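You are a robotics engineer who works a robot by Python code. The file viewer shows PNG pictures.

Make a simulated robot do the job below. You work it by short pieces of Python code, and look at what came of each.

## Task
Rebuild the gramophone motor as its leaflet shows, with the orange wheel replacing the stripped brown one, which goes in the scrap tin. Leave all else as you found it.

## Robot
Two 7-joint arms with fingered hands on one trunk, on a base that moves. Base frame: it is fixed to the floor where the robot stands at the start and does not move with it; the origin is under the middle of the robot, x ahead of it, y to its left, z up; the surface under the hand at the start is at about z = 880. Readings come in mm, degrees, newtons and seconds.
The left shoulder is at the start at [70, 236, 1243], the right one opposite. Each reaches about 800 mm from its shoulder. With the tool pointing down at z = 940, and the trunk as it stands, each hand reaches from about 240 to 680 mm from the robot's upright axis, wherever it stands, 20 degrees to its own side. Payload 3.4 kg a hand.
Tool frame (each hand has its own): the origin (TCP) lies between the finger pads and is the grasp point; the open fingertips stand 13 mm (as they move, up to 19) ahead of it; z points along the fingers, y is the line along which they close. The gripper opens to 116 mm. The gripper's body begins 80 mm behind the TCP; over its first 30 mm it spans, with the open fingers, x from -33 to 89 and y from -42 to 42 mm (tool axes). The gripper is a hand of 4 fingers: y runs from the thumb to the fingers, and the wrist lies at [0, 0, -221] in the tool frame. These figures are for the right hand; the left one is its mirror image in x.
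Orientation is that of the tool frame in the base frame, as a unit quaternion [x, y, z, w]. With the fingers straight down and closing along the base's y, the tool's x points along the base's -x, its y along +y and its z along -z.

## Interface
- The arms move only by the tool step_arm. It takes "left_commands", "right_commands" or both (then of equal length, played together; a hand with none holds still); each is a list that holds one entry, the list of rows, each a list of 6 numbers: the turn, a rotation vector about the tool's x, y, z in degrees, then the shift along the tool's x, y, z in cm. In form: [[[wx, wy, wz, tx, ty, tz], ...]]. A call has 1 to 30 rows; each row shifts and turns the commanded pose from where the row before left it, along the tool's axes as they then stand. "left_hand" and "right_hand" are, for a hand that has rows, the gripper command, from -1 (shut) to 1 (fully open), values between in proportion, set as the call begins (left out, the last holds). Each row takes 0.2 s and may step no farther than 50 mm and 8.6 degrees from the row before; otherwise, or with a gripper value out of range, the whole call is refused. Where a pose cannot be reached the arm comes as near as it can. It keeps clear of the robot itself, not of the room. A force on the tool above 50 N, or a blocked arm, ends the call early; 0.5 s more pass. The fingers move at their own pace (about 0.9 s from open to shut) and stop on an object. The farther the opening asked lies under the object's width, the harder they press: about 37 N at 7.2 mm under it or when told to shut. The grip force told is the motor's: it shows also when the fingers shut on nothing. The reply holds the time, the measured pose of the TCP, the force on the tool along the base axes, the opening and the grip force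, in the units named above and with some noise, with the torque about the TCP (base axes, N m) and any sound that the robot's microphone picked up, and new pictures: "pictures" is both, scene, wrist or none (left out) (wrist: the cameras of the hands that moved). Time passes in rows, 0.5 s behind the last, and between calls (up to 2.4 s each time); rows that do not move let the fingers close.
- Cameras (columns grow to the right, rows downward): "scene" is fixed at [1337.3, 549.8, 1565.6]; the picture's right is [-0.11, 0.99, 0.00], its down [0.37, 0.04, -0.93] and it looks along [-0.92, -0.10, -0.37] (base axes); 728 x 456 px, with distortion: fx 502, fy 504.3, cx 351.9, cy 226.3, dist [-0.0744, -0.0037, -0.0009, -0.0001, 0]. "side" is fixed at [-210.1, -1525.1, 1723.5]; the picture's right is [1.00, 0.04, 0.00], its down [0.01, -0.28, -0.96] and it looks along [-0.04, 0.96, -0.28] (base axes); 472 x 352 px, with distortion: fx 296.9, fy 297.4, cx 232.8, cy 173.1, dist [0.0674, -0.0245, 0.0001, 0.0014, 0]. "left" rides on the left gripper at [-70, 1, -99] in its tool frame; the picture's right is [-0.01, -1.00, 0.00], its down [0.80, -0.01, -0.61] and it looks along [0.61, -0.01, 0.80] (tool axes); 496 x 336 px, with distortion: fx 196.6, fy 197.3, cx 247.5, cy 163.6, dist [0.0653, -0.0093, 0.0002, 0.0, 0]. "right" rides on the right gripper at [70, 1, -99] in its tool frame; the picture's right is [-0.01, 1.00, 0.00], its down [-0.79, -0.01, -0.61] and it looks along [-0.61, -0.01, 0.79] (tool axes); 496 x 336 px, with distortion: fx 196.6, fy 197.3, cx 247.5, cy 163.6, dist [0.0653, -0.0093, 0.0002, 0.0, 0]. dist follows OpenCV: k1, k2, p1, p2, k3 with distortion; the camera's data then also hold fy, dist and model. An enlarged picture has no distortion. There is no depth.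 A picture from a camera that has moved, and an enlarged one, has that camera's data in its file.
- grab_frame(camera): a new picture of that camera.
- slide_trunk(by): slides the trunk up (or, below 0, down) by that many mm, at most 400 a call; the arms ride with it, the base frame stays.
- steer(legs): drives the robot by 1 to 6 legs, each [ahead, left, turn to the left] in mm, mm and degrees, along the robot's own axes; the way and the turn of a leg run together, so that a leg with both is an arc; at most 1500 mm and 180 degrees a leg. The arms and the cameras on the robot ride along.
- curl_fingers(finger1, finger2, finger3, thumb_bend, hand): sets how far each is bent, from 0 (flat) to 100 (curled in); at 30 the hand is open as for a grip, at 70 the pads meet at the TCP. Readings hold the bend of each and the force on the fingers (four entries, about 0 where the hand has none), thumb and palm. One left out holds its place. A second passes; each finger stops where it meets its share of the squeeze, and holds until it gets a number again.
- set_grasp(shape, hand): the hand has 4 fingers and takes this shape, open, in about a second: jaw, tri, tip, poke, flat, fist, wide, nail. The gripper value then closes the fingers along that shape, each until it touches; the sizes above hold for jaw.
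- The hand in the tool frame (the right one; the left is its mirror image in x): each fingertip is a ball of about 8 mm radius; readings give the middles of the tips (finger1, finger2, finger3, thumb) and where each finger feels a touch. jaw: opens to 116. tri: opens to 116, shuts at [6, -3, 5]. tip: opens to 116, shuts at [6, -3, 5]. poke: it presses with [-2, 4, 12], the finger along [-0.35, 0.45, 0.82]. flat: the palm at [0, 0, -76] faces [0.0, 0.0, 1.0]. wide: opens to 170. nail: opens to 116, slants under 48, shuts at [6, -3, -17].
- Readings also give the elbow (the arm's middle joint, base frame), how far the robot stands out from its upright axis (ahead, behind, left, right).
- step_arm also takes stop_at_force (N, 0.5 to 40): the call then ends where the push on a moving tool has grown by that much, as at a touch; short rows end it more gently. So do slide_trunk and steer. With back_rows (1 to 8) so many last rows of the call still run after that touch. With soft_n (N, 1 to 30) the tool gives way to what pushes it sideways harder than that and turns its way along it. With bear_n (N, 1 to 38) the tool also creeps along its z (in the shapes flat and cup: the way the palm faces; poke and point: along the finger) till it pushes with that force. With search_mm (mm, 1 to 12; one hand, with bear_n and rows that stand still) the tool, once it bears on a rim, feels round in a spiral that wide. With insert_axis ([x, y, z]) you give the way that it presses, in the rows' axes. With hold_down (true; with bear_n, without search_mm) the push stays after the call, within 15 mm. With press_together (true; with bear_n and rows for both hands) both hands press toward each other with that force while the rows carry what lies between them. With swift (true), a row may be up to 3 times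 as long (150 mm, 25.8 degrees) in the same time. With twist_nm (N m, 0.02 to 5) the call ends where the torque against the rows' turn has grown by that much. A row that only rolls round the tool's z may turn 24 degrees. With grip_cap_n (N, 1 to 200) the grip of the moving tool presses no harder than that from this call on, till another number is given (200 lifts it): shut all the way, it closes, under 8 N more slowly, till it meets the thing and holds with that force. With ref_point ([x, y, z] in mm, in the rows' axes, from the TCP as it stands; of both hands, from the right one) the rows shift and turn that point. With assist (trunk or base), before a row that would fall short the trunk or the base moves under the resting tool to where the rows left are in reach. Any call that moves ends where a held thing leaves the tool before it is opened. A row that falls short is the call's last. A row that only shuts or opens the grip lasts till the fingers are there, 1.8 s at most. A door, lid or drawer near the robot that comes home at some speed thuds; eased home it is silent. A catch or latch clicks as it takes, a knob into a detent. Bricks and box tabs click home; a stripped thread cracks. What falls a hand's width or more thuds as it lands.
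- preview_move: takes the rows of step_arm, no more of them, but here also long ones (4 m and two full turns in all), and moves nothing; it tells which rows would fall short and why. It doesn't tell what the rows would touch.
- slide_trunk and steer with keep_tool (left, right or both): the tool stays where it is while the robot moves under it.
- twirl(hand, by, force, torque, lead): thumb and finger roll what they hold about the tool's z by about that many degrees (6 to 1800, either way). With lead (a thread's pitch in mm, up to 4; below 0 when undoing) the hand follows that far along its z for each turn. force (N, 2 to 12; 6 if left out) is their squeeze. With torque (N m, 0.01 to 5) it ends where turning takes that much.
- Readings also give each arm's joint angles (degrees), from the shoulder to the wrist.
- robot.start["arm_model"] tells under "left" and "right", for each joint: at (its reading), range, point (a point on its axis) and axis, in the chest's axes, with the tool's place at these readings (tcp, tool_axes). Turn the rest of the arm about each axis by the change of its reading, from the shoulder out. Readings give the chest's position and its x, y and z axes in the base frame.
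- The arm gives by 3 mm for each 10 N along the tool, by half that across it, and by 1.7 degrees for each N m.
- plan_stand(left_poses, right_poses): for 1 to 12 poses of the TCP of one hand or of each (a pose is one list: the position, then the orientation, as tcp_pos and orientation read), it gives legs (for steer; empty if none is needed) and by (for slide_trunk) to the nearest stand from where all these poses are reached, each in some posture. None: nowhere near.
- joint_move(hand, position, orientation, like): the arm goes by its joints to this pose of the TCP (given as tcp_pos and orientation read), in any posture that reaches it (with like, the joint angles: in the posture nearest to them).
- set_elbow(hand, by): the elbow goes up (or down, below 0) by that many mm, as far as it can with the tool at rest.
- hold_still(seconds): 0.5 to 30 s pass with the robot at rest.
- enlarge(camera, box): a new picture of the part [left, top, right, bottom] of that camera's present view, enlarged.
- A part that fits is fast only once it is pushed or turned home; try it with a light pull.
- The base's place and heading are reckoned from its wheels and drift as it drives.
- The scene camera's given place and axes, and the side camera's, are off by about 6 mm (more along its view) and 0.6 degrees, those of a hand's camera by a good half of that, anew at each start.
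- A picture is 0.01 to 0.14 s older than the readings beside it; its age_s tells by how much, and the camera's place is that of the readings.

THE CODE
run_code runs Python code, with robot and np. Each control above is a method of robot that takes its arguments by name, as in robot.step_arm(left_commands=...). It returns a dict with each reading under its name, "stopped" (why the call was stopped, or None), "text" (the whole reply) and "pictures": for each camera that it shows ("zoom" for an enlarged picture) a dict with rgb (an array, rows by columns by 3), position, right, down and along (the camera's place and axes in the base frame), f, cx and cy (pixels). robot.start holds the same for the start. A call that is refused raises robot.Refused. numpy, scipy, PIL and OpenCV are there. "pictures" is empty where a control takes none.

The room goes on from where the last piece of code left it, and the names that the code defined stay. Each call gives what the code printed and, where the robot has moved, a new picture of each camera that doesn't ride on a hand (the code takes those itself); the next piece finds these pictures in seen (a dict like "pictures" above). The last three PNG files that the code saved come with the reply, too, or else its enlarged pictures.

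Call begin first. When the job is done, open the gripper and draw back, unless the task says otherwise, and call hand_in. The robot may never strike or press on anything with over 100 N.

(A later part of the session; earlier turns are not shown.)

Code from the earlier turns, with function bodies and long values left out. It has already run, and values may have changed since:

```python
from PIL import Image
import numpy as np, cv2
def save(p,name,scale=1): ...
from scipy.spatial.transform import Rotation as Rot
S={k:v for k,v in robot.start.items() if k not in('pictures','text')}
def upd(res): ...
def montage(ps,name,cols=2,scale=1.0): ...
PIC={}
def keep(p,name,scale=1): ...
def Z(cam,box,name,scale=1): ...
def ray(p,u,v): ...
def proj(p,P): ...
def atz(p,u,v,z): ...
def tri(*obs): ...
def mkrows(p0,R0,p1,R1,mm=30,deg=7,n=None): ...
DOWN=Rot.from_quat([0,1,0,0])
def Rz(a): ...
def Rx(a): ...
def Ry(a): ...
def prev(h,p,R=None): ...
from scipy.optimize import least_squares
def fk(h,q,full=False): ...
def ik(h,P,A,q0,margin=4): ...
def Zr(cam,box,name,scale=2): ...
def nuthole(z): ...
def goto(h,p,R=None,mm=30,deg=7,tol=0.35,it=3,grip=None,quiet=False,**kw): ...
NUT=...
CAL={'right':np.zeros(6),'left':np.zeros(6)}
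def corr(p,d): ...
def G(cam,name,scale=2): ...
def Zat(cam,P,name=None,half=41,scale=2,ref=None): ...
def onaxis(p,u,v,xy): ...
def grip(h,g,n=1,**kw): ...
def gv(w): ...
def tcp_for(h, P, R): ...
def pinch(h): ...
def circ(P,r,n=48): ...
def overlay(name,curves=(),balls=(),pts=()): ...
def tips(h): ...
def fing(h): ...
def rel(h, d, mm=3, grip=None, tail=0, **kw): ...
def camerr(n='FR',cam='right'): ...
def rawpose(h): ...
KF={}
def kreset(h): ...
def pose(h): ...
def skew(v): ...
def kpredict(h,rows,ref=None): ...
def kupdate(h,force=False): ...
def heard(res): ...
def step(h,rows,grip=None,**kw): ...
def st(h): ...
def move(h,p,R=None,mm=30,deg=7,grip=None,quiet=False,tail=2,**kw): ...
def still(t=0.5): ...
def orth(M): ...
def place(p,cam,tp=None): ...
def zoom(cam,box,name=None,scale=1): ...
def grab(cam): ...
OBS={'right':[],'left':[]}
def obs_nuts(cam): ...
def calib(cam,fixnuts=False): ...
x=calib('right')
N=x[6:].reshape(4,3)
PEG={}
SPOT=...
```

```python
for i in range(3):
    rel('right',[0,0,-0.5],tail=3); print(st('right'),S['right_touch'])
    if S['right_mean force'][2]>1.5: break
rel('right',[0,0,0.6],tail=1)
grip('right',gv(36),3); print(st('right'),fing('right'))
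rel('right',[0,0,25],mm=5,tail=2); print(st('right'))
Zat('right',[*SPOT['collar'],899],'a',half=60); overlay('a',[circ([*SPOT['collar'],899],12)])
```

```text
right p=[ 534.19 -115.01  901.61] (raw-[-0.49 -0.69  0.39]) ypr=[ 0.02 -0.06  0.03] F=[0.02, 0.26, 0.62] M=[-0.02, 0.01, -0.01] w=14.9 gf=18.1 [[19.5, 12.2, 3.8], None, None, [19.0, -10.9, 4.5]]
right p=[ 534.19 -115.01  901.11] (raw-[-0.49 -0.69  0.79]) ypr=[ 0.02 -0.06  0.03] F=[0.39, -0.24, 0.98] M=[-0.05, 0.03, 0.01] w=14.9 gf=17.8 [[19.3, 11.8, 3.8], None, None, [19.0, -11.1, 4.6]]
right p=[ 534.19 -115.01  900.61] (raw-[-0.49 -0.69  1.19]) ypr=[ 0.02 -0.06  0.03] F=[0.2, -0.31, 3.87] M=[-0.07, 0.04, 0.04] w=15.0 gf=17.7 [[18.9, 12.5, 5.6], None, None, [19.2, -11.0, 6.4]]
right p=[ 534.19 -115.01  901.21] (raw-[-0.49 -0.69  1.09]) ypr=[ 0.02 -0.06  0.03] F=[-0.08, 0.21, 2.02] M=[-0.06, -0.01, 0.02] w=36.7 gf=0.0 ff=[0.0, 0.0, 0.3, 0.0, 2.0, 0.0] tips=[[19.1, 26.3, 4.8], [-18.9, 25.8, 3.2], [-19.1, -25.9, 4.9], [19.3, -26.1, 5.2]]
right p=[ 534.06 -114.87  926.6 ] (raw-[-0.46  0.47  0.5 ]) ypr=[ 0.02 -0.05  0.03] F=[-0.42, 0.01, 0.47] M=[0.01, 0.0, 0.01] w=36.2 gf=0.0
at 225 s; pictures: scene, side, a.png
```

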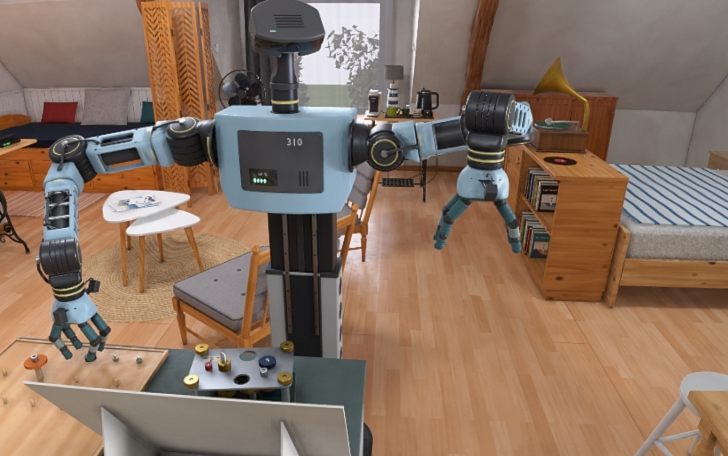

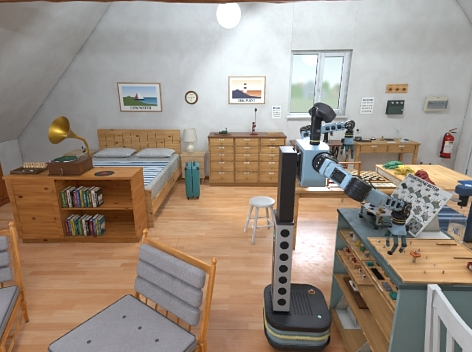

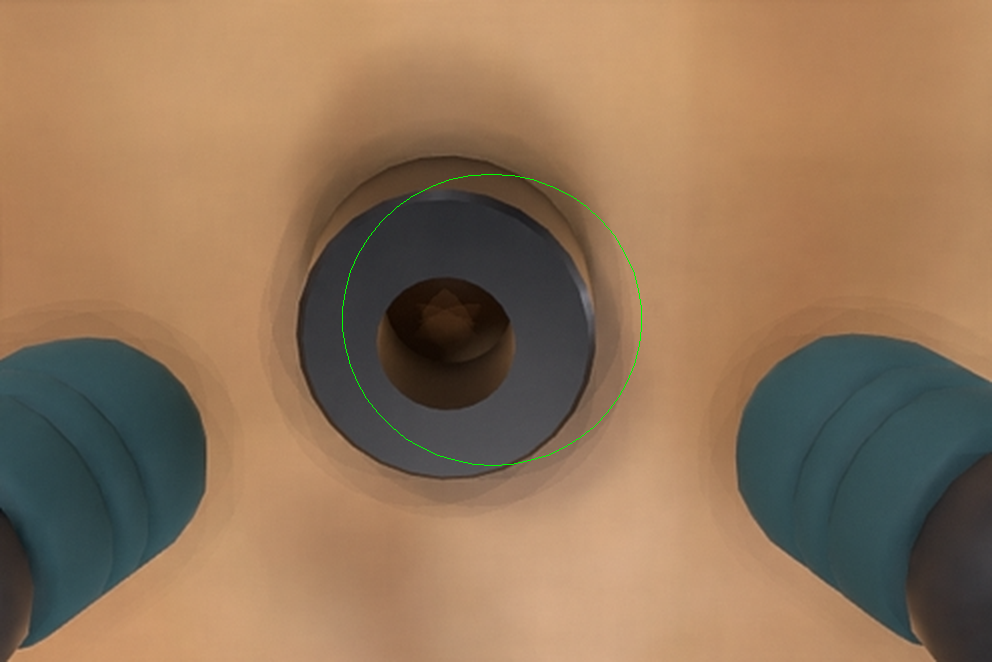

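```python
SPOT['collar']=atz('a',446,338,899)[:2]; print(SPOT['collar'])
BOARD=889.7
grip('right',1.0)
move('right',[540,-100,1060],DOWN,tail=0,quiet=True)
for n,yaws in [('FR',[0,60,120,-60,-120]),('BL',[-120,-60,0,60,120])]:
    for yaw in yaws:
        R=Rz(yaw)*DOWN
        move('right',tcp_for('right',NUT[n]+[0,0,45],R),R,deg=8.5,tail=3,quiet=True);obs_nuts('right')
for p,R in [([597,264,1075],Ry(30)*DOWN),([597,264,1075],Ry(-30)*DOWN),([520,264,1075],Ry(-30)*DOWN),([500,264,1090],DOWN),([597,264,1075],Rx(30)*DOWN),([597,264,1075],Rx(-25)*DOWN),([597,264,1220],DOWN),([597,264,1200],Rz(90)*DOWN),([597,264,1200],Rz(-90)*DOWN)]:
    move('right',p,R,deg=8.5,tail=3,quiet=True);obs_nuts('right')
x=calib('right')
N=x[6:].reshape(4,3);print(np.linalg.norm(N[0]-N[1]),np.linalg.norm(N[2]-N[3]),np.linalg.norm(N[0]-N[2]),np.linalg.norm(N[1]-N[3]))
```

```text
[ 515.84 -118.74]
[('FR', [-1.6, -1.0]), ('BR', [-1.2, -0.7]), ('BL', [-1.2, -0.0])]
[('FR', [-0.8, 0.1]), ('BR', [-1.1, 0.6]), ('BL', [-1.1, 1.3])]
[('FR', [0.1, 1.5]), ('FL', [0.3, 2.3]), ('BR', [-0.0, 1.4])]
[('FR', [-2.2, 1.9])]
[('FR', [-1.3, 2.7])]
  [pose filter: reading is off by [ 1.02 -4.59  1.16] [0.1  0.06 0.  ] -> reset]
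[('FL', [0.3, -0.9]), ('BL', [0.5, -0.4])]
[('FL', [0.1, -3.4]), ('BR', [-0.2, -4.1]), ('BL', [-0.6, -3.0])]
[('BR', [-0.2, -3.4]), ('BL', [-0.4, -3.6])]
[('BL', [0.6, -3.0])]
[('BL', [1.9, -2.1])]
[('FR', [-0.2, -0.8]), ('FL', [0.5, -1.4]), ('BR', [-0.4, -1.1])]
[('BR', [-0.2, -0.9]), ('BL', [-2.0, -1.6])]
[('FR', [1.5, -0.5]), ('FL', [0.5, -0.7]), ('BR', [2.2, -0.1]), ('BL', [-0.3, -0.2])]
[('FR', [2.0, -0.9]), ('FL', [1.9, -1.0]), ('BR', [2.6, -0.6]), ('BL', [1.7, -0.4])]
[('FR', [-0.4, -1.3]), ('FL', [0.3, -2.1]), ('BL', [-0.0, -1.8])]
[('FR', [-0.3, -0.9]), ('FL', [-0.7, -1.0]), ('BR', [-0.0, -0.4])]
[('FR', [-0.3, 0.2]), ('FL', [0.1, -0.5]), ('BR', [-0.5, 0.2]), ('BL', [-0.3, -0.2])]
[('FL', [1.8, 1.3]), ('BL', [1.5, 0.8])]
  [pose filter: reading is off by [-1.   0.3  0.4] [   0.      0.19 -115.77] -> reset]
[('FR', [-0.4, 1.2]), ('FL', [0.1, 0.7]), ('BL', [-0.3, 0.5])]
cal [0.71 2.92 2.28 0.57 0.11 0.09] sd [0.59 0.54 0.54 0.12 0.15 0.12] rms 0.6800694982956573
[[565.22 174.24 985.62]
 [535.35 336.75 985.86]
 [658.91 191.32 986.07]
 [629.44 354.27 985.91]]
[-0.9 -0.6 -1.1 -0.9  0.1  0.5 -0.4 -0.   0.1  0.1 -0.   0.  -0.8  0.4  0.1 -0.   0.5  0.4  0.2 -0.3 -0.  -0.1 -0.1  0.2 -0.7  0.4 -0.4  0.4 -0.6 -0.5 -0.1
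 -0.1 -0.8  0.5 -0.3 -0.3 -0.8  0.2 -0.9 -0.6 -0.8 -0.6 -1.2 -0.5 -0.8 -0.8 -0.8  0.3 -0.7  0.7 -0.6 -0.7 -0.8 -1.1  0.8 -1.1  1.5 -1.4 -0.7  0.5 -0.4  0.1
  1.6  0.6  1.4  0.7  1.1  0.3 -0.3  0.7 -0.7  0.7 -0.9  0.8 -0.1 -0.3  0.   0.2 -0.2 -0.2  0.4  0.8  0.6  0.3 -0.2  0.3 -0.5 -0.2 -0.1 -2.   0.2 -0.3  1.1
 -1.8  0.6 -0.   1.8  0.1  0.3  0.9  0.   0.8  0.9  0.1  1.1 -0.1  0.7  0.1 -0.3  0.2 -0.1  0.4 -0.2 -0.4 -0.1 -0.1 -0.7  0.1 -0.2 -0.   1.  -0.7  1.2 -0.5
  0.6 -0.3  1.3 -0.3  1.3 -0.2  0.6  0.4  0.7  0.1  0.3 -0.1  0.1  0.2 -0.1 -0.3  0.3  1.1 -0.7  1.1 -0.1  0.6 -0.4  0.6  1.3 -1.3  1.4 -0.5  0.4 -0.3  0.8
 -0.3  0.5 -0.2]
165.22761300729803 165.59394312237683 95.22817075179913 95.70360552347887
at 275 s; pictures: scene, side, 604_zoom.png, 605_zoom.png, 606_zoom.png
```

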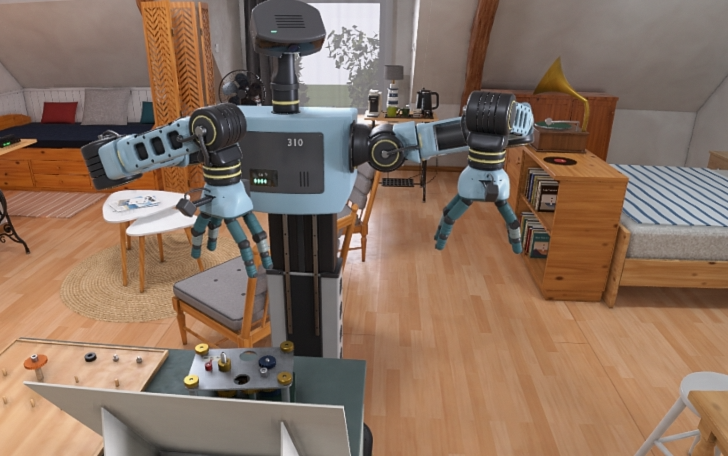

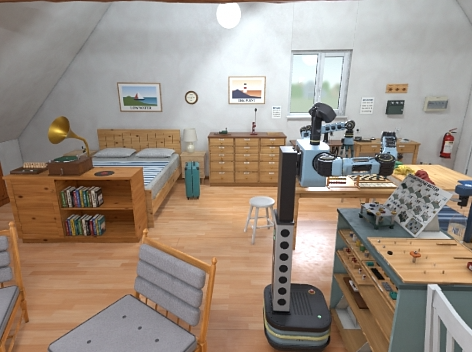

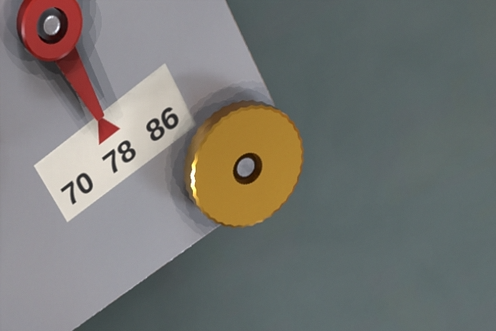

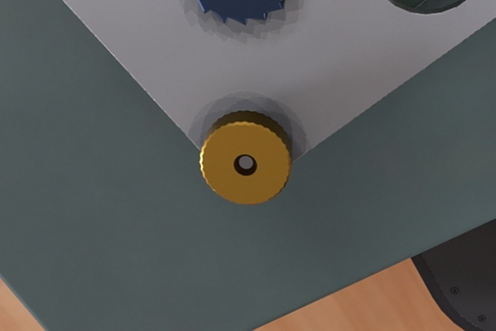

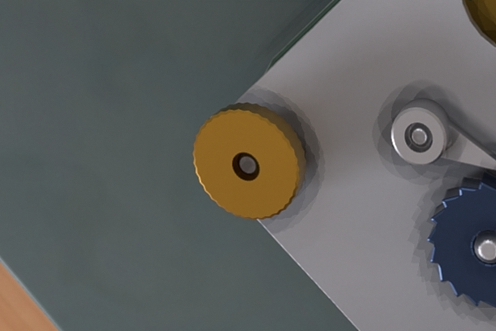

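```python
print(S['right_joint angles'],st('right'))
def yawof(R):
    v=R.apply([0,1,0]);return np.degrees(np.arctan2(-v[0],v[1]))
def move(h,p,R=None,mm=30,deg=7,grip=None,quiet=False,tail=2,**kw):
    p0,R0=pose(h);p=np.array(p,float)
    if R is None: R=R0
    y0,y1=yawof(R0),yawof(R)
    if abs(y1-y0)>150:
        Rm=Rz((y0+y1)/2)*DOWN;pm=(p0+p)/2;rows=mkrows(p0,R0,pm,Rm,mm,deg)+mkrows(pm,Rm,p,R,mm,deg)
    else: rows=mkrows(p0,R0,p,R,mm,deg)
    rows=rows+[[0.]*6]*tail
    for i in range(0,len(rows),30):
        res=step(h,rows[i:i+30],grip,**kw)
        if res['stopped']: break
    if not quiet or res['stopped']: print(st(h))
    return res
res=step('right',[[0,0,5,0,0,0],[0]*6,[0]*6]); print(res['text'][-900:]); print(st('right'))
```

```text
[92.7, 13.6, -72.5, 84.6, 91.1, -108.2, -172.4] right p=[ 596.   264.3 1200.4] (raw-[0. 0. 0.]) ypr=[154.23  -0.14  -0.09] F=[-0.3, 0.8, 0.0] M=[0.01, 0.01, -0.04] w=116.0 gf=0.1
-67.2]
left_elbow: [230.1, 771.1, 1368.6]
right_tcp_pos: [595.3, 261.3, 1201.1]
right_orientation: [0.964, -0.267, 0.0, 0.001]
right_contact_force: [0.5, 0.0, 0.2]
right_mean force: [0.02, 0.2, -0.38]
right_moment: [0.0, 0.02, 0.03]
right_grip_width: 116.0
right_grip_force: 0.1
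right_shape: tip
right_bend: [30.0, 30.0, 30.0, 29.0]
right_finger forces: [0.0, 0.0, 0.1, 0.0, 0.1, 0.0]
right_fingertips: [[19.0, 65.5, 4.9], [-19.7, 66.4, 5.3], [-18.9, -65.6, 4.7], [18.5, -65.6, 4.4]]
right_joint angles: [96.2, 14.3, -75.7, 84.4, 94.6, -106.2, -167.3]
right_elbow: [475.2, -4.8, 1335.4]
right joints allow a turn about the tool's z of: [340.0, 0.0]
trunk travel left (down, up): [-812.0, 128.0]
robot x, y, heading: [135.8, 267.2, 0.1]
stands out: [549.0, 263.0, 571.0, 342.0]
chest position: [137.2, 270.6, 1299.9]
chest axes: [[1.0, 0.0039, -0.0025], [-0.0039, 1.0, -0.0015], [0.0025, 0.0015, 1.0]]
right p=[ 595.63  262.73 1200.77] (raw-[-0.33 -1.43  0.33]) ypr=[149.11  -0.03   0.05] F=[0.02, 0.2, -0.38] M=[0.0, 0.02, 0.03] w=116.0 gf=0.1
at 276 s; pictures: scene, side
```

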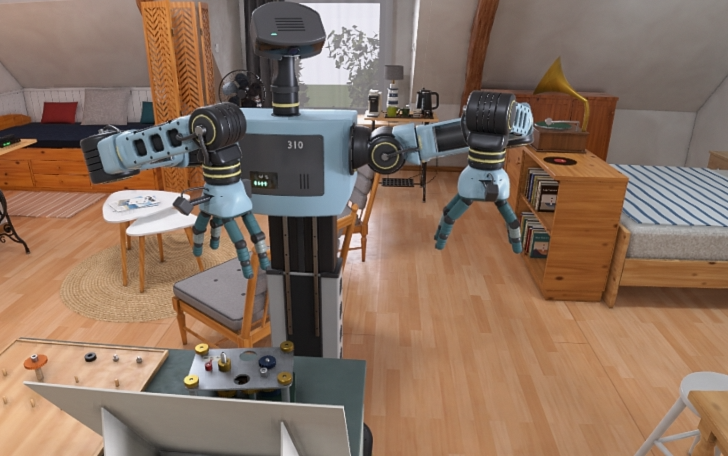

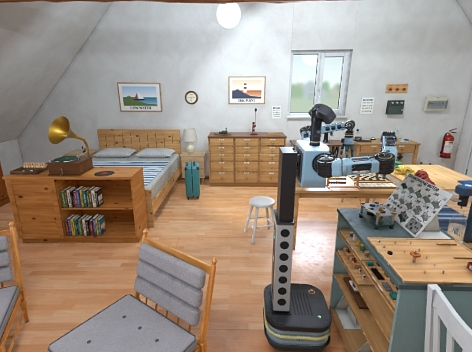

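```python
def calib2(cam,tipobs=()):
    names=list(NUT);old=CAL[cam].copy();N0=np.concatenate([NUT[n] for n in names])
    ob=[o for o in OBS[cam] if np.linalg.norm(atz(o[1],*o[2],NUT[o[0]][2])-NUT[o[0]])<8]
    keys=[];vi=[]
    for o in ob:
        k=tuple(o[1]['tool'][0].round(3))
        if k not in keys: keys.append(k)
        vi.append(keys.index(k))
    def f(x):
        r=[];CAL[cam]=x[:6];off=x[18:].reshape(-1,3)
        for (n,z,uv),i in zip(ob,vi):
            P=x[6+3*names.index(n):9+3*names.index(n)];q=place(z,cam,(z['tool'][0]+off[i],z['tool'][1]))
            r+=list((proj(q,P)-uv)/z['f']*((P-q['position'])@q['along'])/0.2)
        for z,u,T in tipobs:
            q=place(z,cam,z['tool']);P=z['tool'][0]+z['tool'][1].apply(T)
            r.append((proj(q,P)[0]-u)/z['f']/z['scale']*((P-q['position'])@q['along'])/0.4)
        return np.r_[r,off.ravel()/0.7,x[:3]/3,x[3:6]/0.6]
    s=least_squares(f,np.r_[old,N0,np.zeros(3*len(keys))],loss='soft_l1',f_scale=1.5);CAL[cam]=old
    J=s.jac;sd=np.sqrt(np.diag(np.linalg.inv(J.T@J)))
    N=s.x[6:18].reshape(4,3)
    print('cal',s.x[:6],'sd',sd[:6],'pix rms',0.2*np.sqrt(np.mean(s.fun[:2*len(ob)]**2)),'off rms',s.x[18:].std());print(N)
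    print(np.linalg.norm(N[0]-N[1]),np.linalg.norm(N[2]-N[3]),np.linalg.norm(N[0]-N[2]),np.linalg.norm(N[1]-N[3]),s.fun[2*len(ob):2*len(ob)+len(tipobs)])
    return s.x[:18]
TIPOBS=[(PIC['a'],472,[19,0.1,5])]
x=calib2('right'); x=calib2('right',TIPOBS)
def kpredict(h,rows,ref=None):
    k=KF[h];p0=k['p'].copy();p=p0.copy();R=k['R'];ang=0;dist=0
    ref=np.zeros(3) if ref is None else np.array(ref,float)
    for r in rows:
        c=p+R.apply(ref)+R.apply(np.array(r[3:])*10); R=R*Rot.from_rotvec(np.radians(r[:3])); pn=c-R.apply(ref)
        dist+=np.linalg.norm(pn-p);p=pn;ang+=np.linalg.norm(r[:3])
    F=np.eye(6);F[:3,3:]=-skew(p-p0)
    Q=np.diag([(0.006*dist)**2+(0.008*ang)**2+(0.01 if dist>0 else 0)]*3+[np.radians(0.0004*dist)**2+np.radians(0.001*ang)**2]*3)
    k['p']=p;k['R']=R;k['P']=F@k['P']@F.T+Q
```

```text
cal [ 1.29  2.64  2.34  0.51 -0.    0.02] sd [0.32 0.43 0.56 0.05 0.08 0.1 ] pix rms 0.10443717569618181 off rms 0.5714397463125477
[[565.22 174.16 985.66]
 [535.3  336.9  985.69]
 [659.32 191.45 985.62]
 [629.5  354.18 985.85]]
165.46713817546242 165.44607022116097 95.67924793280065 95.76869027325036 []
cal [ 1.41  2.63  2.36  0.51 -0.02  0.01] sd [0.3  0.43 0.56 0.05 0.08 0.1 ] pix rms 0.1043547056596937 off rms 0.5714652073087951
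[[565.22 174.18 985.66]
 [535.3  336.91 985.68]
 [659.32 191.47 985.62]
 [629.5  354.2  985.83]]
165.46086800081667 165.43987136968562 95.677660072158 95.76884669763115 [0.88]
at 276 s; pictures: none, as the robot has not moved
```

```python
CAL['right']=x[:6].copy()
for i,n in enumerate(NUT): NUT[n]=x[6+3*i:9+3*i].copy()
MC=np.mean(list(NUT.values()),axis=0);bv=(NUT['FL']-NUT['FR']+NUT['BL']-NUT['BR']);MYAW=np.degrees(np.arctan2(-bv[0],bv[1]));print(MC,MYAW)
move('right',[570,120,1100],DOWN,deg=8.5)
def curl(h,**k):
    res=upd(robot.curl_fingers(hand=h,**k))
    if heard(res): print('  ',heard(res))
    return res
ims=[]
for a,b in [(60,0),(60,15),(60,100),(62,0),(64,0),(66,0),(68,0)]:
    res=curl('right',finger1=a,thumb_bend=a,finger2=b,finger3=b); print(a,b,S['right_bend'],S['right_fingertips'],S['right_grip_width'],S['right_grip_force'],res['stopped'])
    if a==60: ims.append(grab('right')); ims.append(Image.fromarray(Zat('scene',pose('right')[0]+[0,0,40],half=70)['rgb']).resize((496,311)))
montage(ims,'m.png')
```

```text
[597.33 264.19 985.7 ] 10.402577819160477
right p=[ 569.68  121.03 1099.82] (raw-[-0.08  0.17 -0.02]) ypr=[ 0.05 -0.12  0.01] F=[-0.27, 0.02, -0.27] M=[0.01, -0.02, 0.0] w=116.0 gf=0.0
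60 0 [48.0, 0.0, 0.0, 60.0] [[19.3, 37.9, 10.1], [-19.5, 92.9, -12.1], [-18.5, -91.8, -10.8], [19.0, -23.1, 4.5]] 46.6 0.0 None
60 15 [57.0, 15.0, 15.0, 60.0] [[19.3, 25.4, 6.5], [-18.7, 80.1, -1.7], [-19.5, -79.0, -2.5], [19.0, -23.1, 4.5]] 33.6 0.1 None
60 100 [60.0, 46.0, 47.0, 60.0] [[17.8, 23.5, 4.7], [-18.9, 42.1, 9.8], [-19.0, -40.7, 9.8], [19.0, -23.1, 4.5]] 30.4 0.0 None
62 0 [62.0, 19.0, 20.0, 62.0] [[19.2, 19.9, 4.2], [-19.5, 76.4, -0.9], [-18.4, -75.9, -1.4], [18.9, -20.3, 4.7]] 24.1 0.0 None
64 0 [64.0, 1.0, 0.0, 64.0] [[19.0, 17.1, 4.0], [-19.2, 92.0, -10.6], [-18.3, -92.1, -11.0], [18.4, -16.5, 5.3]] 18.9 0.0 None
66 0 [66.0, 0.0, 0.0, 66.0] [[18.9, 13.7, 4.4], [-19.2, 94.0, -12.6], [-18.3, -92.1, -11.0], [18.9, -14.0, 5.4]] 12.8 0.2 None
68 0 [68.0, 0.0, 0.0, 68.0] [[19.4, 10.2, 4.0], [-19.2, 94.0, -12.6], [-18.3, -92.1, -11.0], [19.6, -11.2, 4.5]] 7.0 0.1 None
at 289 s; pictures: scene, side, m.png
```

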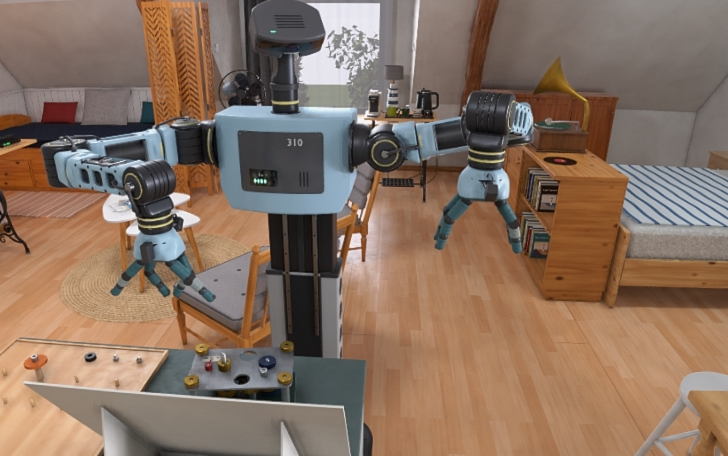

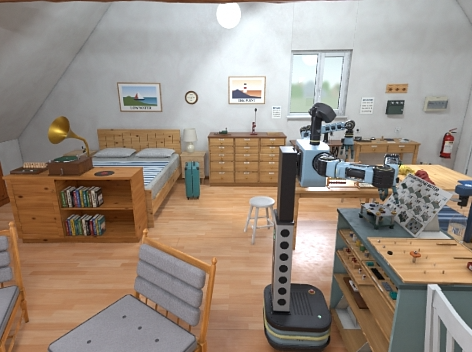

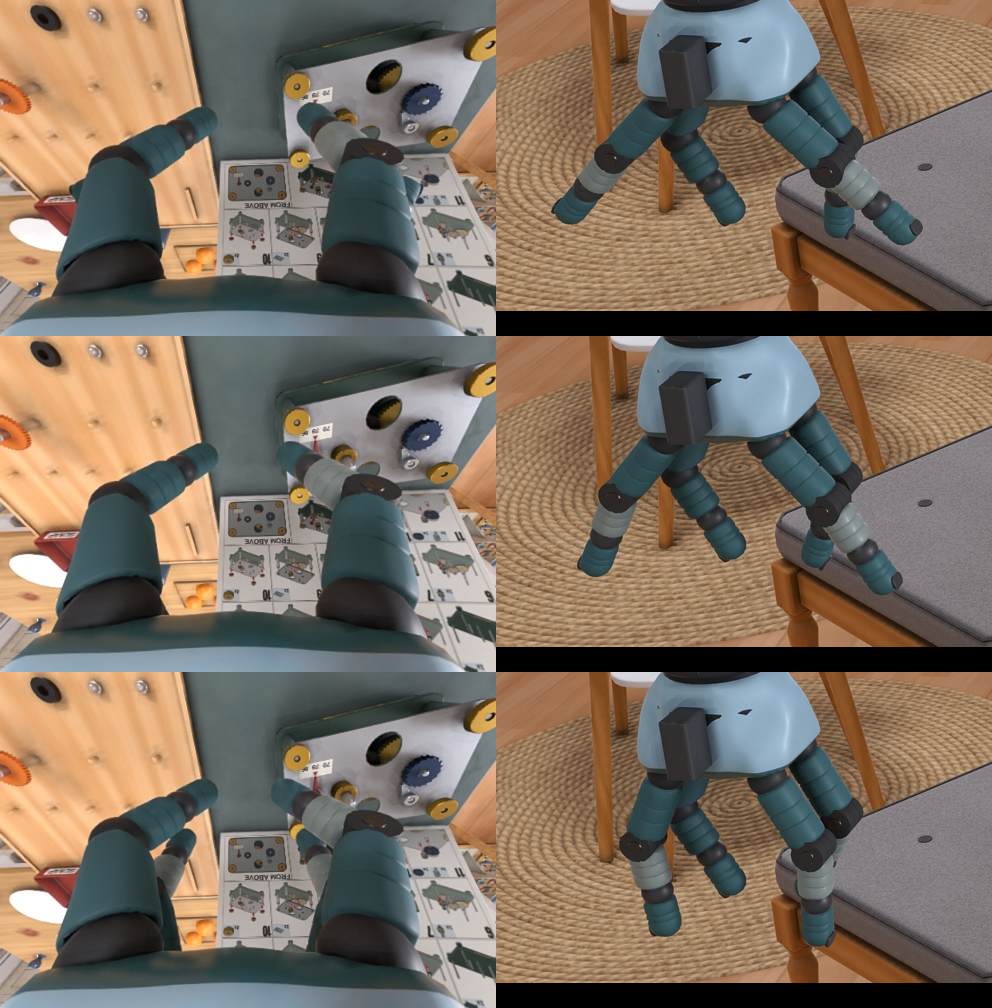

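```python
def bend(y): return 60+(23.2-y)/1.56     # ball centre at y mm from the middle
for i in range(2): curl('right',finger1=bend(30),thumb_bend=bend(30),finger2=0,finger3=0)
print(S['right_fingertips'])
RM=Rz(MYAW)*DOWN
move('right',tcp_for('right',[612,205,1035],RM),RM,tail=3); Zat('right',[603,212,980],'ref_lever',half=50)
move('right',tcp_for('right',[598,311,1035],RM),RM,tail=3); Zat('right',[597,310,980],'ref_ratchet',half=50)
```

```text
[[18.7, 30.6, 5.2], [-19.2, 94.0, -12.6], [-18.3, -92.1, -11.0], [19.2, -30.4, 5.1]]
right p=[ 631.32  208.04 1039.9 ] (raw-[ 0.28 -0.14 -0.  ]) ypr=[10.36  0.04 -0.05] F=[0.85, 0.27, -0.82] M=[0.0, 0.0, 0.02] w=44.5 gf=0.0
right p=[ 616.5   314.97 1040.07] (raw-[-0.1   0.33  0.03]) ypr=[10.41  0.    0.01] F=[0.24, 0.01, 0.14] M=[-0.02, -0.03, 0.0] w=44.5 gf=0.0
at 294 s; pictures: scene, side, ref_lever.png, ref_ratchet.png
```

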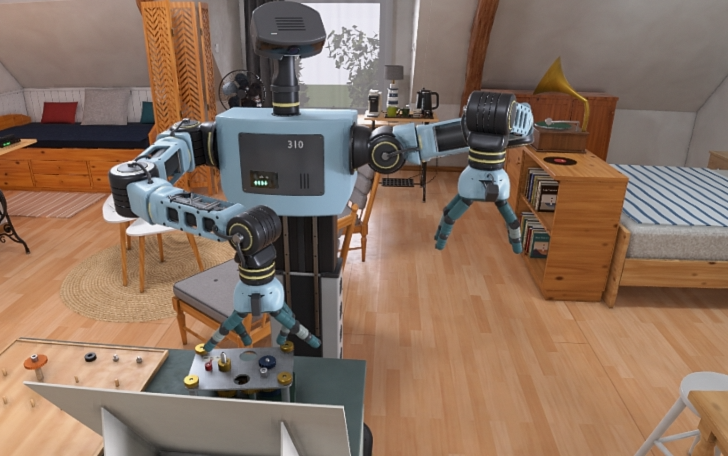

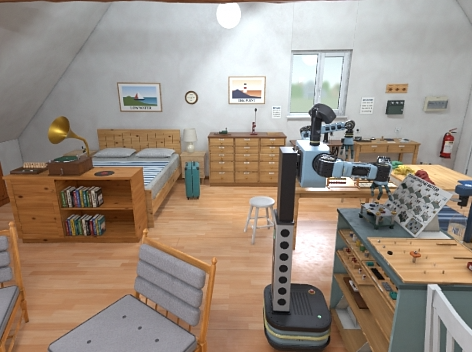

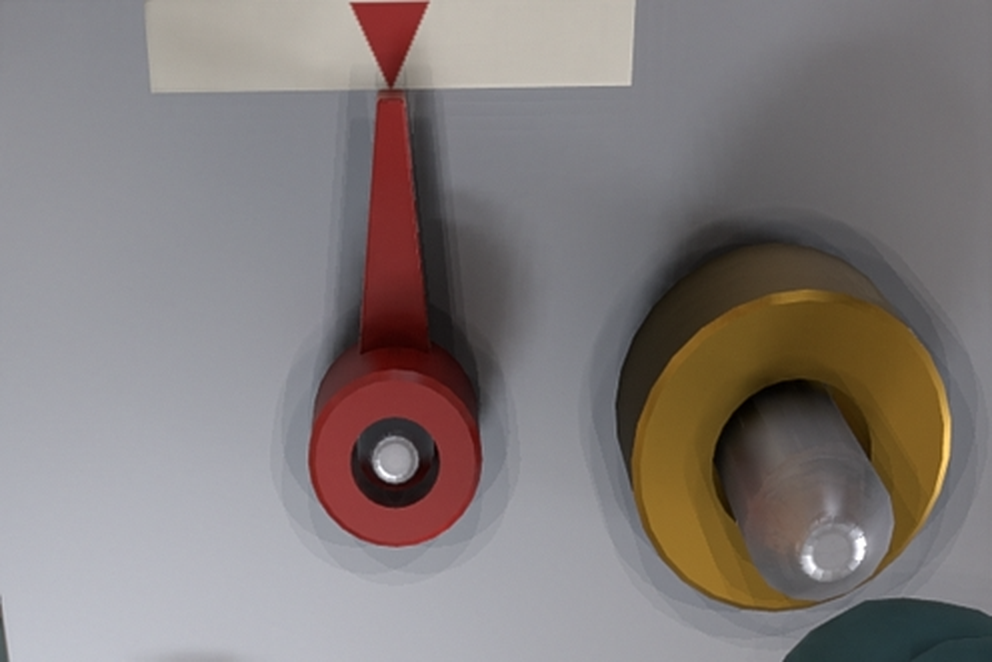

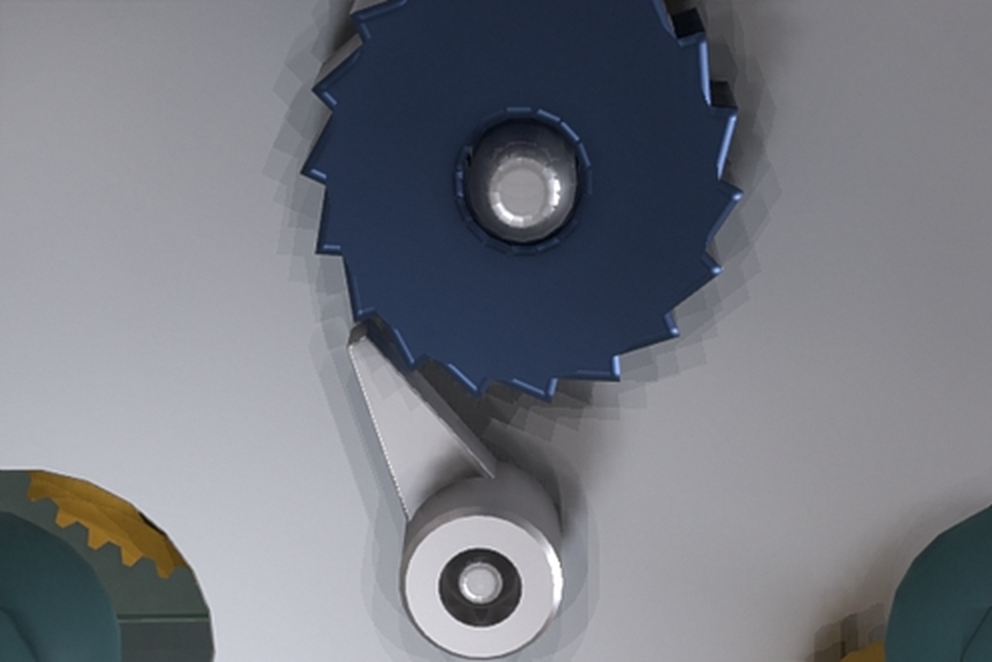

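```python
def ang(v): return np.degrees(np.arctan2(v[1],v[0]))
LEV=atz('ref_lever',395,461,984.3);LT=atz('ref_lever',391,99,977.2);SPN=atz('ref_lever',834,551,1008.6)
PAW=atz('ref_ratchet',480,587,984.3);PT=atz('ref_ratchet',357,341,977.2);RAT=atz('ref_ratchet',523,180,983);RP=atz('ref_ratchet',522,190,986)
print(LEV,ang(LT-LEV),np.linalg.norm((LT-LEV)[:2]),'mark',atz('ref_lever',390,87,972),SPN);print(PAW,ang(PT-PAW),np.linalg.norm((PT-PAW)[:2]),RAT,RP)
LEV_ANG=ang(LT-LEV);PAW_ANG=ang(PT-PAW)
for n,P in dict(LEV=LEV,PAW=PAW,RAT=RAT,SPN=SPN).items(): print(n,Rz(-MYAW).apply(P-MC))
print('tooth tips',[ (round(ang(atz('ref_ratchet',u,v,983)-RAT),1),round(np.linalg.norm(atz('ref_ratchet',u,v,983)-RAT),1)) for u,v in [(302,172),(316,252),(356,318),(414,368),(480,394),(550,399),(618,379),(679,334),(723,271),(743,194)]])
curl('right',finger1=bend(28),thumb_bend=bend(28))
move('right',tcp_for('right',[*RAT[:2],997],RM),RM,tail=3,mm=15); Zat('right',RAT,'a',half=80); overlay('a',[circ(RAT,16)],tips('right'),[RP])
```

```text
[613.2  205.72 984.3 ] -169.7036273126327 23.80253327780021 mark [589.79 201.35 972.  ] [ 606.62  234.54 1008.6 ]
[616.98 312.17 984.3 ] -141.62085284338485 20.374442919961844 [585.53 310.49 983.  ] [585.54 310.43 986.  ]
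LEV [  5.05 -60.38  -1.4 ]
PAW [27.99 43.64 -1.4 ]
RAT [-3.25 47.67 -2.7 ]
SPN [  3.78 -30.84  22.9 ]
tooth tips [(np.float64(-82.2), np.float64(16.3)), (np.float64(-62.3), np.float64(16.5)), (np.float64(-42.7), np.float64(16.3)), (np.float64(-22.2), np.float64(16.2)), (np.float64(-2.6), np.float64(16.1)), (np.float64(17.1), np.float64(16.3)), (np.float64(36.7), np.float64(16.4)), (np.float64(57.0), np.float64(16.4)), (np.float64(76.7), np.float64(16.5)), (np.float64(96.3), np.float64(16.4))]
right p=[ 603.89  313.43 1001.91] (raw-[-0.39 -0.63 -0.11]) ypr=[10.42  0.02 -0.02] F=[-0.14, -0.1, -0.39] M=[0.03, -0.04, -0.01] w=42.8 gf=0.1
at 296 s; pictures: scene, side, a.png
```

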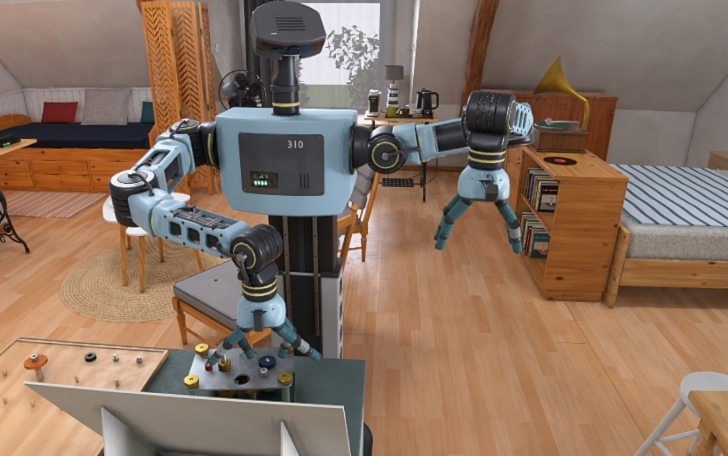

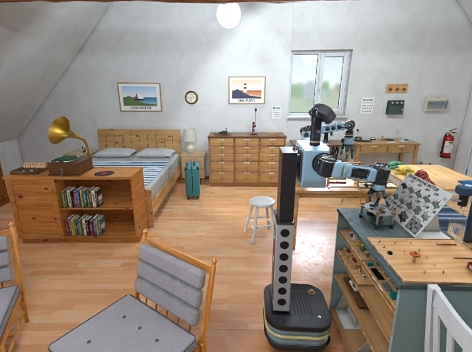

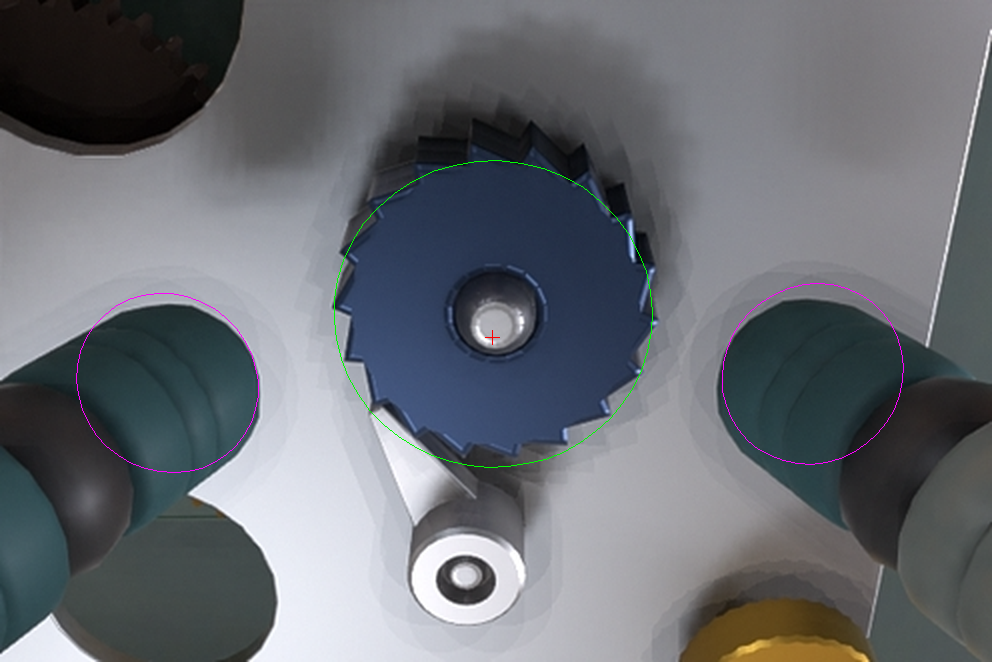

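```python
RAT[:2]=atz('a',493,327,986)[:2];print(RAT)
move('right',tcp_for('right',[*RAT[:2],985],RM),RM,mm=4,tail=2)
def touch(h,dmax,fmin=1.5,fast=1.0):
    # go down till the mean force says that something is touched
    z0=pose(h)[0][2]
    while z0-pose(h)[0][2]<dmax-0.2:
        res=rel(h,[0,0,-(dmax-(z0-pose(h)[0][2]))],mm=fast,stop_at_force=3)
        if not res['stopped']: break
        rel(h,[0,0,-0.5],tail=3)
        if S[h+'_mean force'][2]>fmin: print('touch',st(h)); return True
        rel(h,[0,0,-0.5],tail=3)
        if S[h+'_mean force'][2]>fmin: print('touch',st(h)); return True
    step(h,[[0]*6]*3);print('no touch',st(h)); return False
touch('right',8); print(fing('right'),S.get('right_touch'))
rel('right',[0,0,1.5],tail=3);print(st('right'))
for y in [25,23,21,19,17]:
    curl('right',finger1=bend(y),thumb_bend=bend(y)); print(y,S['right_bend'],fing('right'),S['right_grip_force'],S['right_contact_force'])
Zat('right',RAT,'a',half=80)
```

```text
[584.42 310.32 983.  ]
right p=[603.61 314.19 989.87] (raw-[ 0.99  0.91 -0.27]) ypr=[10.38 -0.03  0.01] F=[0.57, 0.07, -0.33] M=[0.01, 0.01, 0.0] w=42.8 gf=0.1
no touch right p=[603.55 314.31 981.91] (raw-[-0.75  1.69  4.19]) ypr=[10.38 -0.03  0.02] F=[-0.7, -0.28, 9.68] M=[-0.1, 0.18, -0.02] w=42.3 gf=1.0
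ff=[0.7, 0.0, 0.1, 0.0, 0.5, 0.0] tips=[[20.2, 28.9, 4.8], [-19.2, 94.0, -12.6], [-18.3, -92.1, -11.0], [19.2, -29.0, 4.6]] [[18.4, 30.4, 12.8], None, None, [19.1, -31.4, 13.1]]
right p=[603.55 314.31 983.41] (raw-[-0.85  1.89  2.79]) ypr=[10.38 -0.03  0.02] F=[-0.36, -0.11, 7.38] M=[-0.03, 0.22, -0.01] w=42.3 gf=0.2
25 [58.0, 0.0, 0.0, 58.0] ff=[0.1, 0.1, 0.0, 0.1, 0.0, 0.1] tips=[[19.8, 26.1, 4.7], [-19.2, 94.0, -12.6], [-18.3, -92.1, -11.0], [19.4, -26.1, 5.8]] 0.0 [-0.1, -0.1, 6.9]
23 [60.0, 0.0, 0.0, 59.0] ff=[0.0, 0.0, 0.0, 0.0, 0.0, 0.0] tips=[[19.4, 22.7, 4.5], [-19.2, 94.0, -12.6], [-18.3, -92.1, -11.0], [19.2, -23.0, 3.8]] 0.2 [-1.1, -1.3, 10.8]
21 [61.0, 0.0, 0.0, 60.0] ff=[0.5, 0.1, 0.0, 0.0, 0.2, 0.0] tips=[[19.0, 22.3, 5.2], [-19.2, 94.0, -12.6], [-18.3, -92.1, -11.0], [19.2, -23.2, 5.7]] 0.7 [-1.6, -2.0, 14.6]
19 [61.0, 0.0, 0.0, 61.0] ff=[0.0, 0.1, 0.0, 0.1, 0.1, 0.1] tips=[[19.1, 21.5, 4.7], [-19.2, 94.0, -12.6], [-18.3, -92.1, -11.0], [19.0, -21.5, 5.1]] 0.0 [-3.5, -1.9, 11.1]
17 [63.0, 0.0, 0.0, 63.0] ff=[0.1, 0.1, 0.1, 0.1, 0.0, 0.1] tips=[[19.3, 17.4, 5.4], [-19.2, 94.0, -12.6], [-18.3, -92.1, -11.0], [19.2, -18.9, 5.2]] 0.2 [8.6, 0.1, 18.6]
at 307 s; pictures: scene, side, a.png
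```

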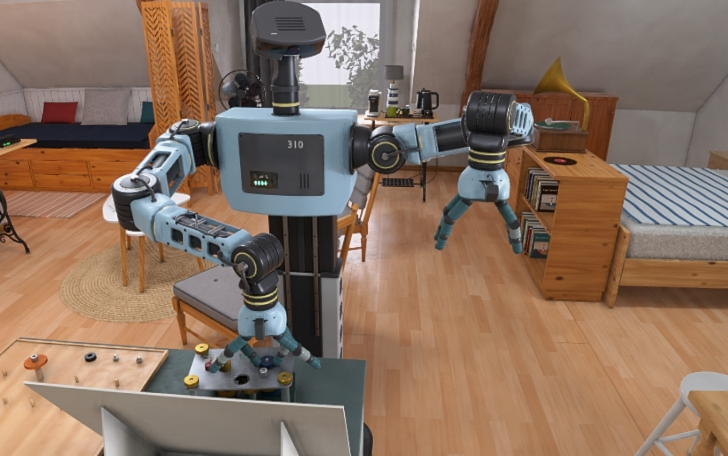

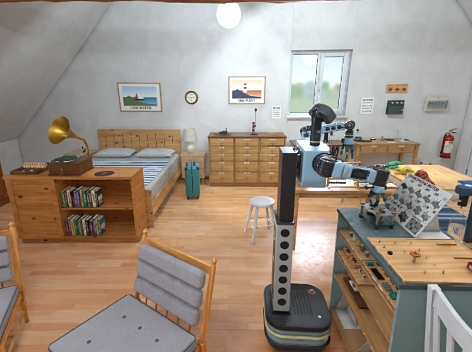

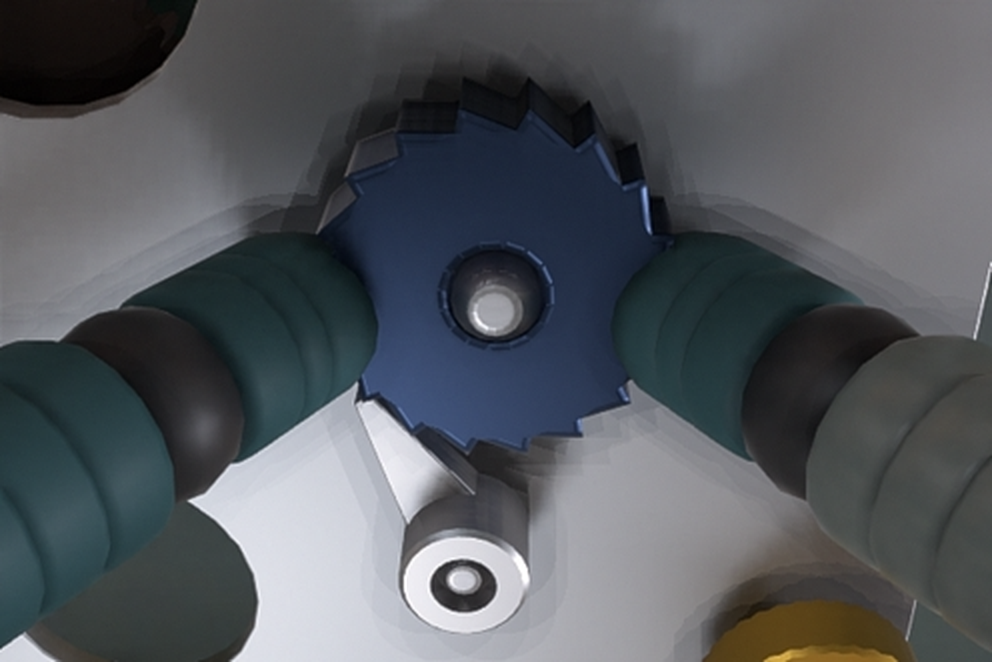

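```python
res=still(0.5); print([l for l in res['text'].split('\n') if l.startswith('right')])
Zat('scene',RAT+[10,0,10],'b',half=40,scale=1.3)
Zat('side',RAT+[10,0,10],'c',half=25,scale=1.5)
curl('right',finger1=bend(28),thumb_bend=bend(28)); print(st('right'),fing('right'))
rel('right',[0,0,4],mm=2,tail=3);print(st('right'),fing('right'))
```

```text
['right_tcp_pos: [605.6, 314.8, 985.1]', 'right_orientation: [-0.089, 0.996, 0.0, -0.002]', 'right_contact_force: [4.1, 0.3, 3.3]', 'right_mean force: [5.89, 0.05, 10.76]', 'right_moment: [-0.05, 0.26, 0.0]', 'right_grip_width: 22.0', 'right_grip_force: 1.5', 'right_shape: fingers', 'right_bend: [62.0, 0.0, 0.0, 64.0]', 'right_finger forces: [1.1, 0.0, 0.0, 0.1, 1.7, 0.0]', 'right_fingertips: [[19.6, 18.8, 5.2], [-19.2, 94.0, -12.6], [-18.3, -92.1, -11.0], [18.3, -17.8, 4.6]]', 'right_touch: [[19.2, 15.8, 5.4], -, -, [19.6, -15.1, 5.3]]', 'right_joint angles: [79.6, 5.0, -93.4, 74.1, 81.2, -83.1, -30.0]', 'right_elbow: [475.1, 40.7, 1249.4]']
right p=[603.55 314.31 983.41] (raw-[-0.95  0.29  2.19]) ypr=[10.38 -0.03  0.02] F=[1.75, 0.04, 8.58] M=[-0.07, 0.14, 0.0] w=41.6 gf=0.6 ff=[0.5, 0.0, 0.1, 0.1, 0.5, 0.0] tips=[[18.7, 29.2, 4.9], [-19.2, 94.0, -12.6], [-18.3, -92.1, -11.0], [19.3, -27.3, 4.9]]
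right p=[603.39 314.35 986.1 ] (raw-[-0.29  0.15 -0.  ]) ypr=[10.4   0.08  0.03] F=[-0.3, 0.8, 0.1] M=[-0.03, 0.02, 0.02] w=41.5 gf=0.1 STOP: stopped in row 3 (right hand): the held thing left the tool; the commanded pose is now the measured one ff=[0.1, 0.0, 0.0, 0.0, 0.0, 0.1] tips=[[18.7, 28.2, 5.3], [-19.2, 94.0, -12.6], [-18.3, -92.1, -11.0], [19.3, -27.3, 4.9]]
at 310 s; pictures: scene, side, b.png, c.png
```

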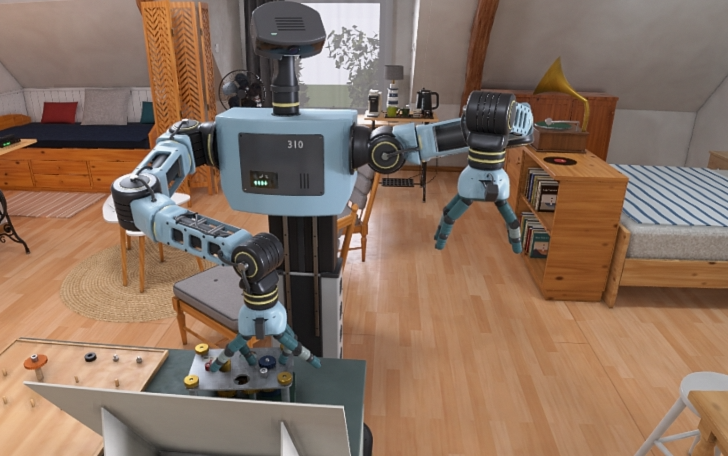

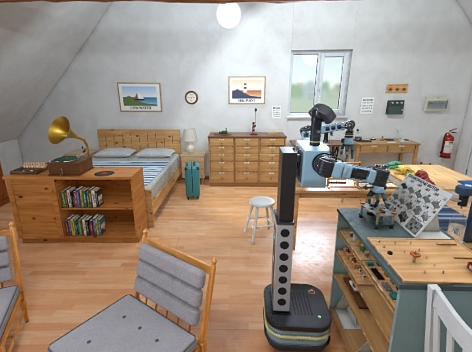

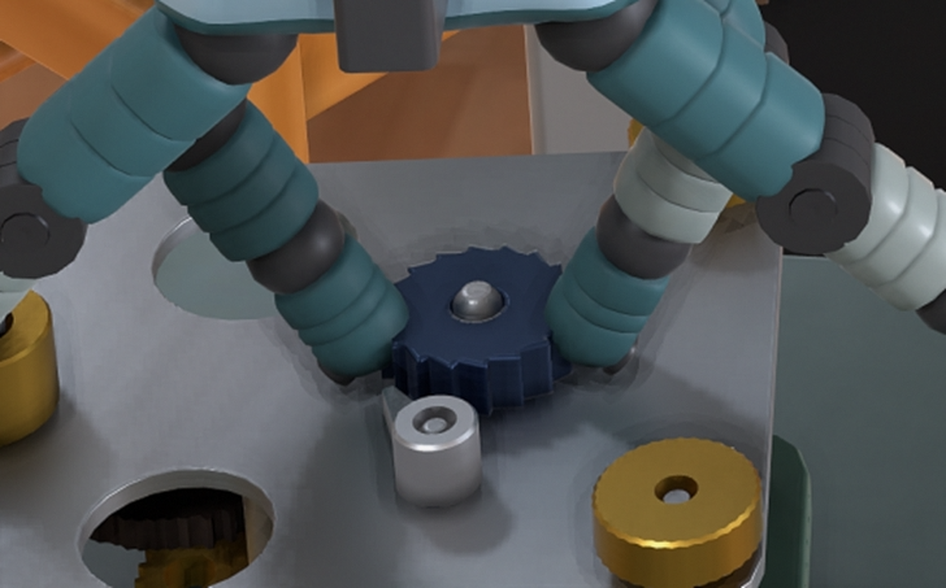

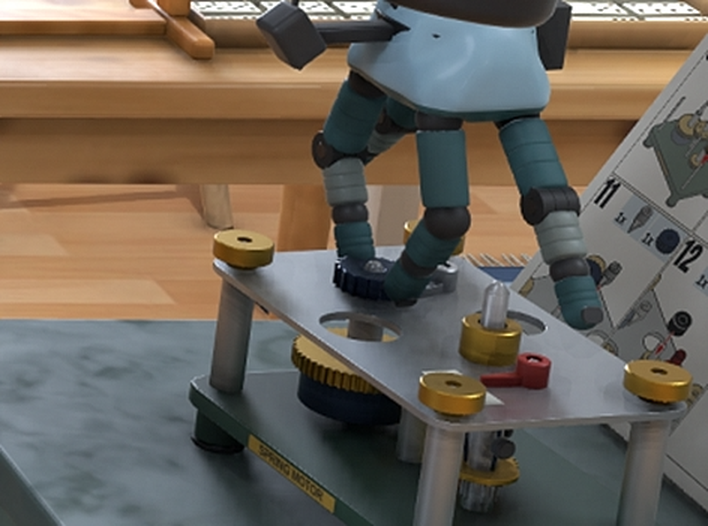

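```python
def touch(h,dmax,fmin=1.3,stepmm=0.7,verbose=False):
    z0=pose(h)[0][2]
    while z0-pose(h)[0][2]<dmax-0.1:
        res=rel(h,[0,0,-stepmm],tail=3)
        f=S.get(h+'_mean force',S[h+'_contact_force'])
        if verbose: print(round(pose(h)[0][2],1),f)
        if f[2]>fmin or res['stopped']: print('touch',st(h)); return True
    print('no touch',st(h)); return False
rel('right',[0,0,0.8],tail=3);print(st('right'))
for y in [25,23,22,21,20,19,18]:
    curl('right',finger1=bend(y),thumb_bend=bend(y)); still(0.5); print(y,S['right_bend'],S['right_finger forces'],S['right_fingertips'][0::3],S['right_touch'] if 'right_touch' in S else None,S['right_grip_force'],S['right_mean force']); S.pop('right_touch',None)
Zat('right',RAT,'a',half=80)
```

```text
right p=[603.09 314.41 987.03] (raw-[-0.99  0.19  0.17]) ypr=[10.4   0.09  0.03] F=[0.45, 0.1, 0.08] M=[0.0, -0.01, 0.0] w=41.5 gf=0.1
25 [58.0, 0.0, 0.0, 58.0] [0.0, 0.1, 0.0, 0.0, 0.0, 0.0] [[19.1, 25.6, 4.8], [19.4, -25.3, 5.3]] [[19.1, 30.9, 13.8], None, None, [19.0, -30.3, 14.2]] 0.0 [0.29, -0.24, -0.06]
23 [60.0, 0.0, 0.0, 60.0] [0.0, 0.0, 0.0, 0.0, 0.0, 0.0] [[19.3, 23.0, 5.4], [19.2, -23.1, 5.2]] [None, None, None, [18.5, -15.9, 3.9]] 0.0 [0.12, -0.11, -0.02]
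22 [60.0, 0.0, 0.0, 60.0] [0.1, 0.1, 0.0, 0.1, 0.1, 0.0] [[19.3, 23.0, 5.4], [19.2, -23.1, 5.2]] None 0.1 [-0.03, -0.41, -0.44]
21 [61.0, 0.0, 0.0, 61.0] [0.0, 0.0, 0.0, 0.1, 0.0, 0.0] [[18.6, 20.8, 5.0], [18.8, -21.9, 4.9]] None 0.1 [0.05, 0.07, 0.27]
20 [62.0, 0.0, 0.0, 62.0] [0.0, 0.0, 0.0, 0.1, 0.2, 0.1] [[18.6, 19.8, 5.8], [18.6, -19.5, 4.4]] None 0.4 [0.03, 0.01, 0.59]
19 [62.0, 0.0, 0.0, 62.0] [0.2, 0.0, 0.0, 0.0, 0.3, 0.1] [[18.6, 19.8, 5.8], [18.6, -19.5, 4.4]] None 0.3 [0.4, -0.6, 0.65]
18 [63.0, 0.0, 0.0, 64.0] [3.2, 0.0, 0.0, 0.0, 3.7, 0.0] [[19.1, 17.8, 4.9], [16.2, -18.3, 7.1]] [[18.7, 15.4, 4.8], None, None, [17.5, -16.4, 6.4]] 3.5 [3.06, 0.06, 3.05]
at 321 s; pictures: scene, side, a.png
```

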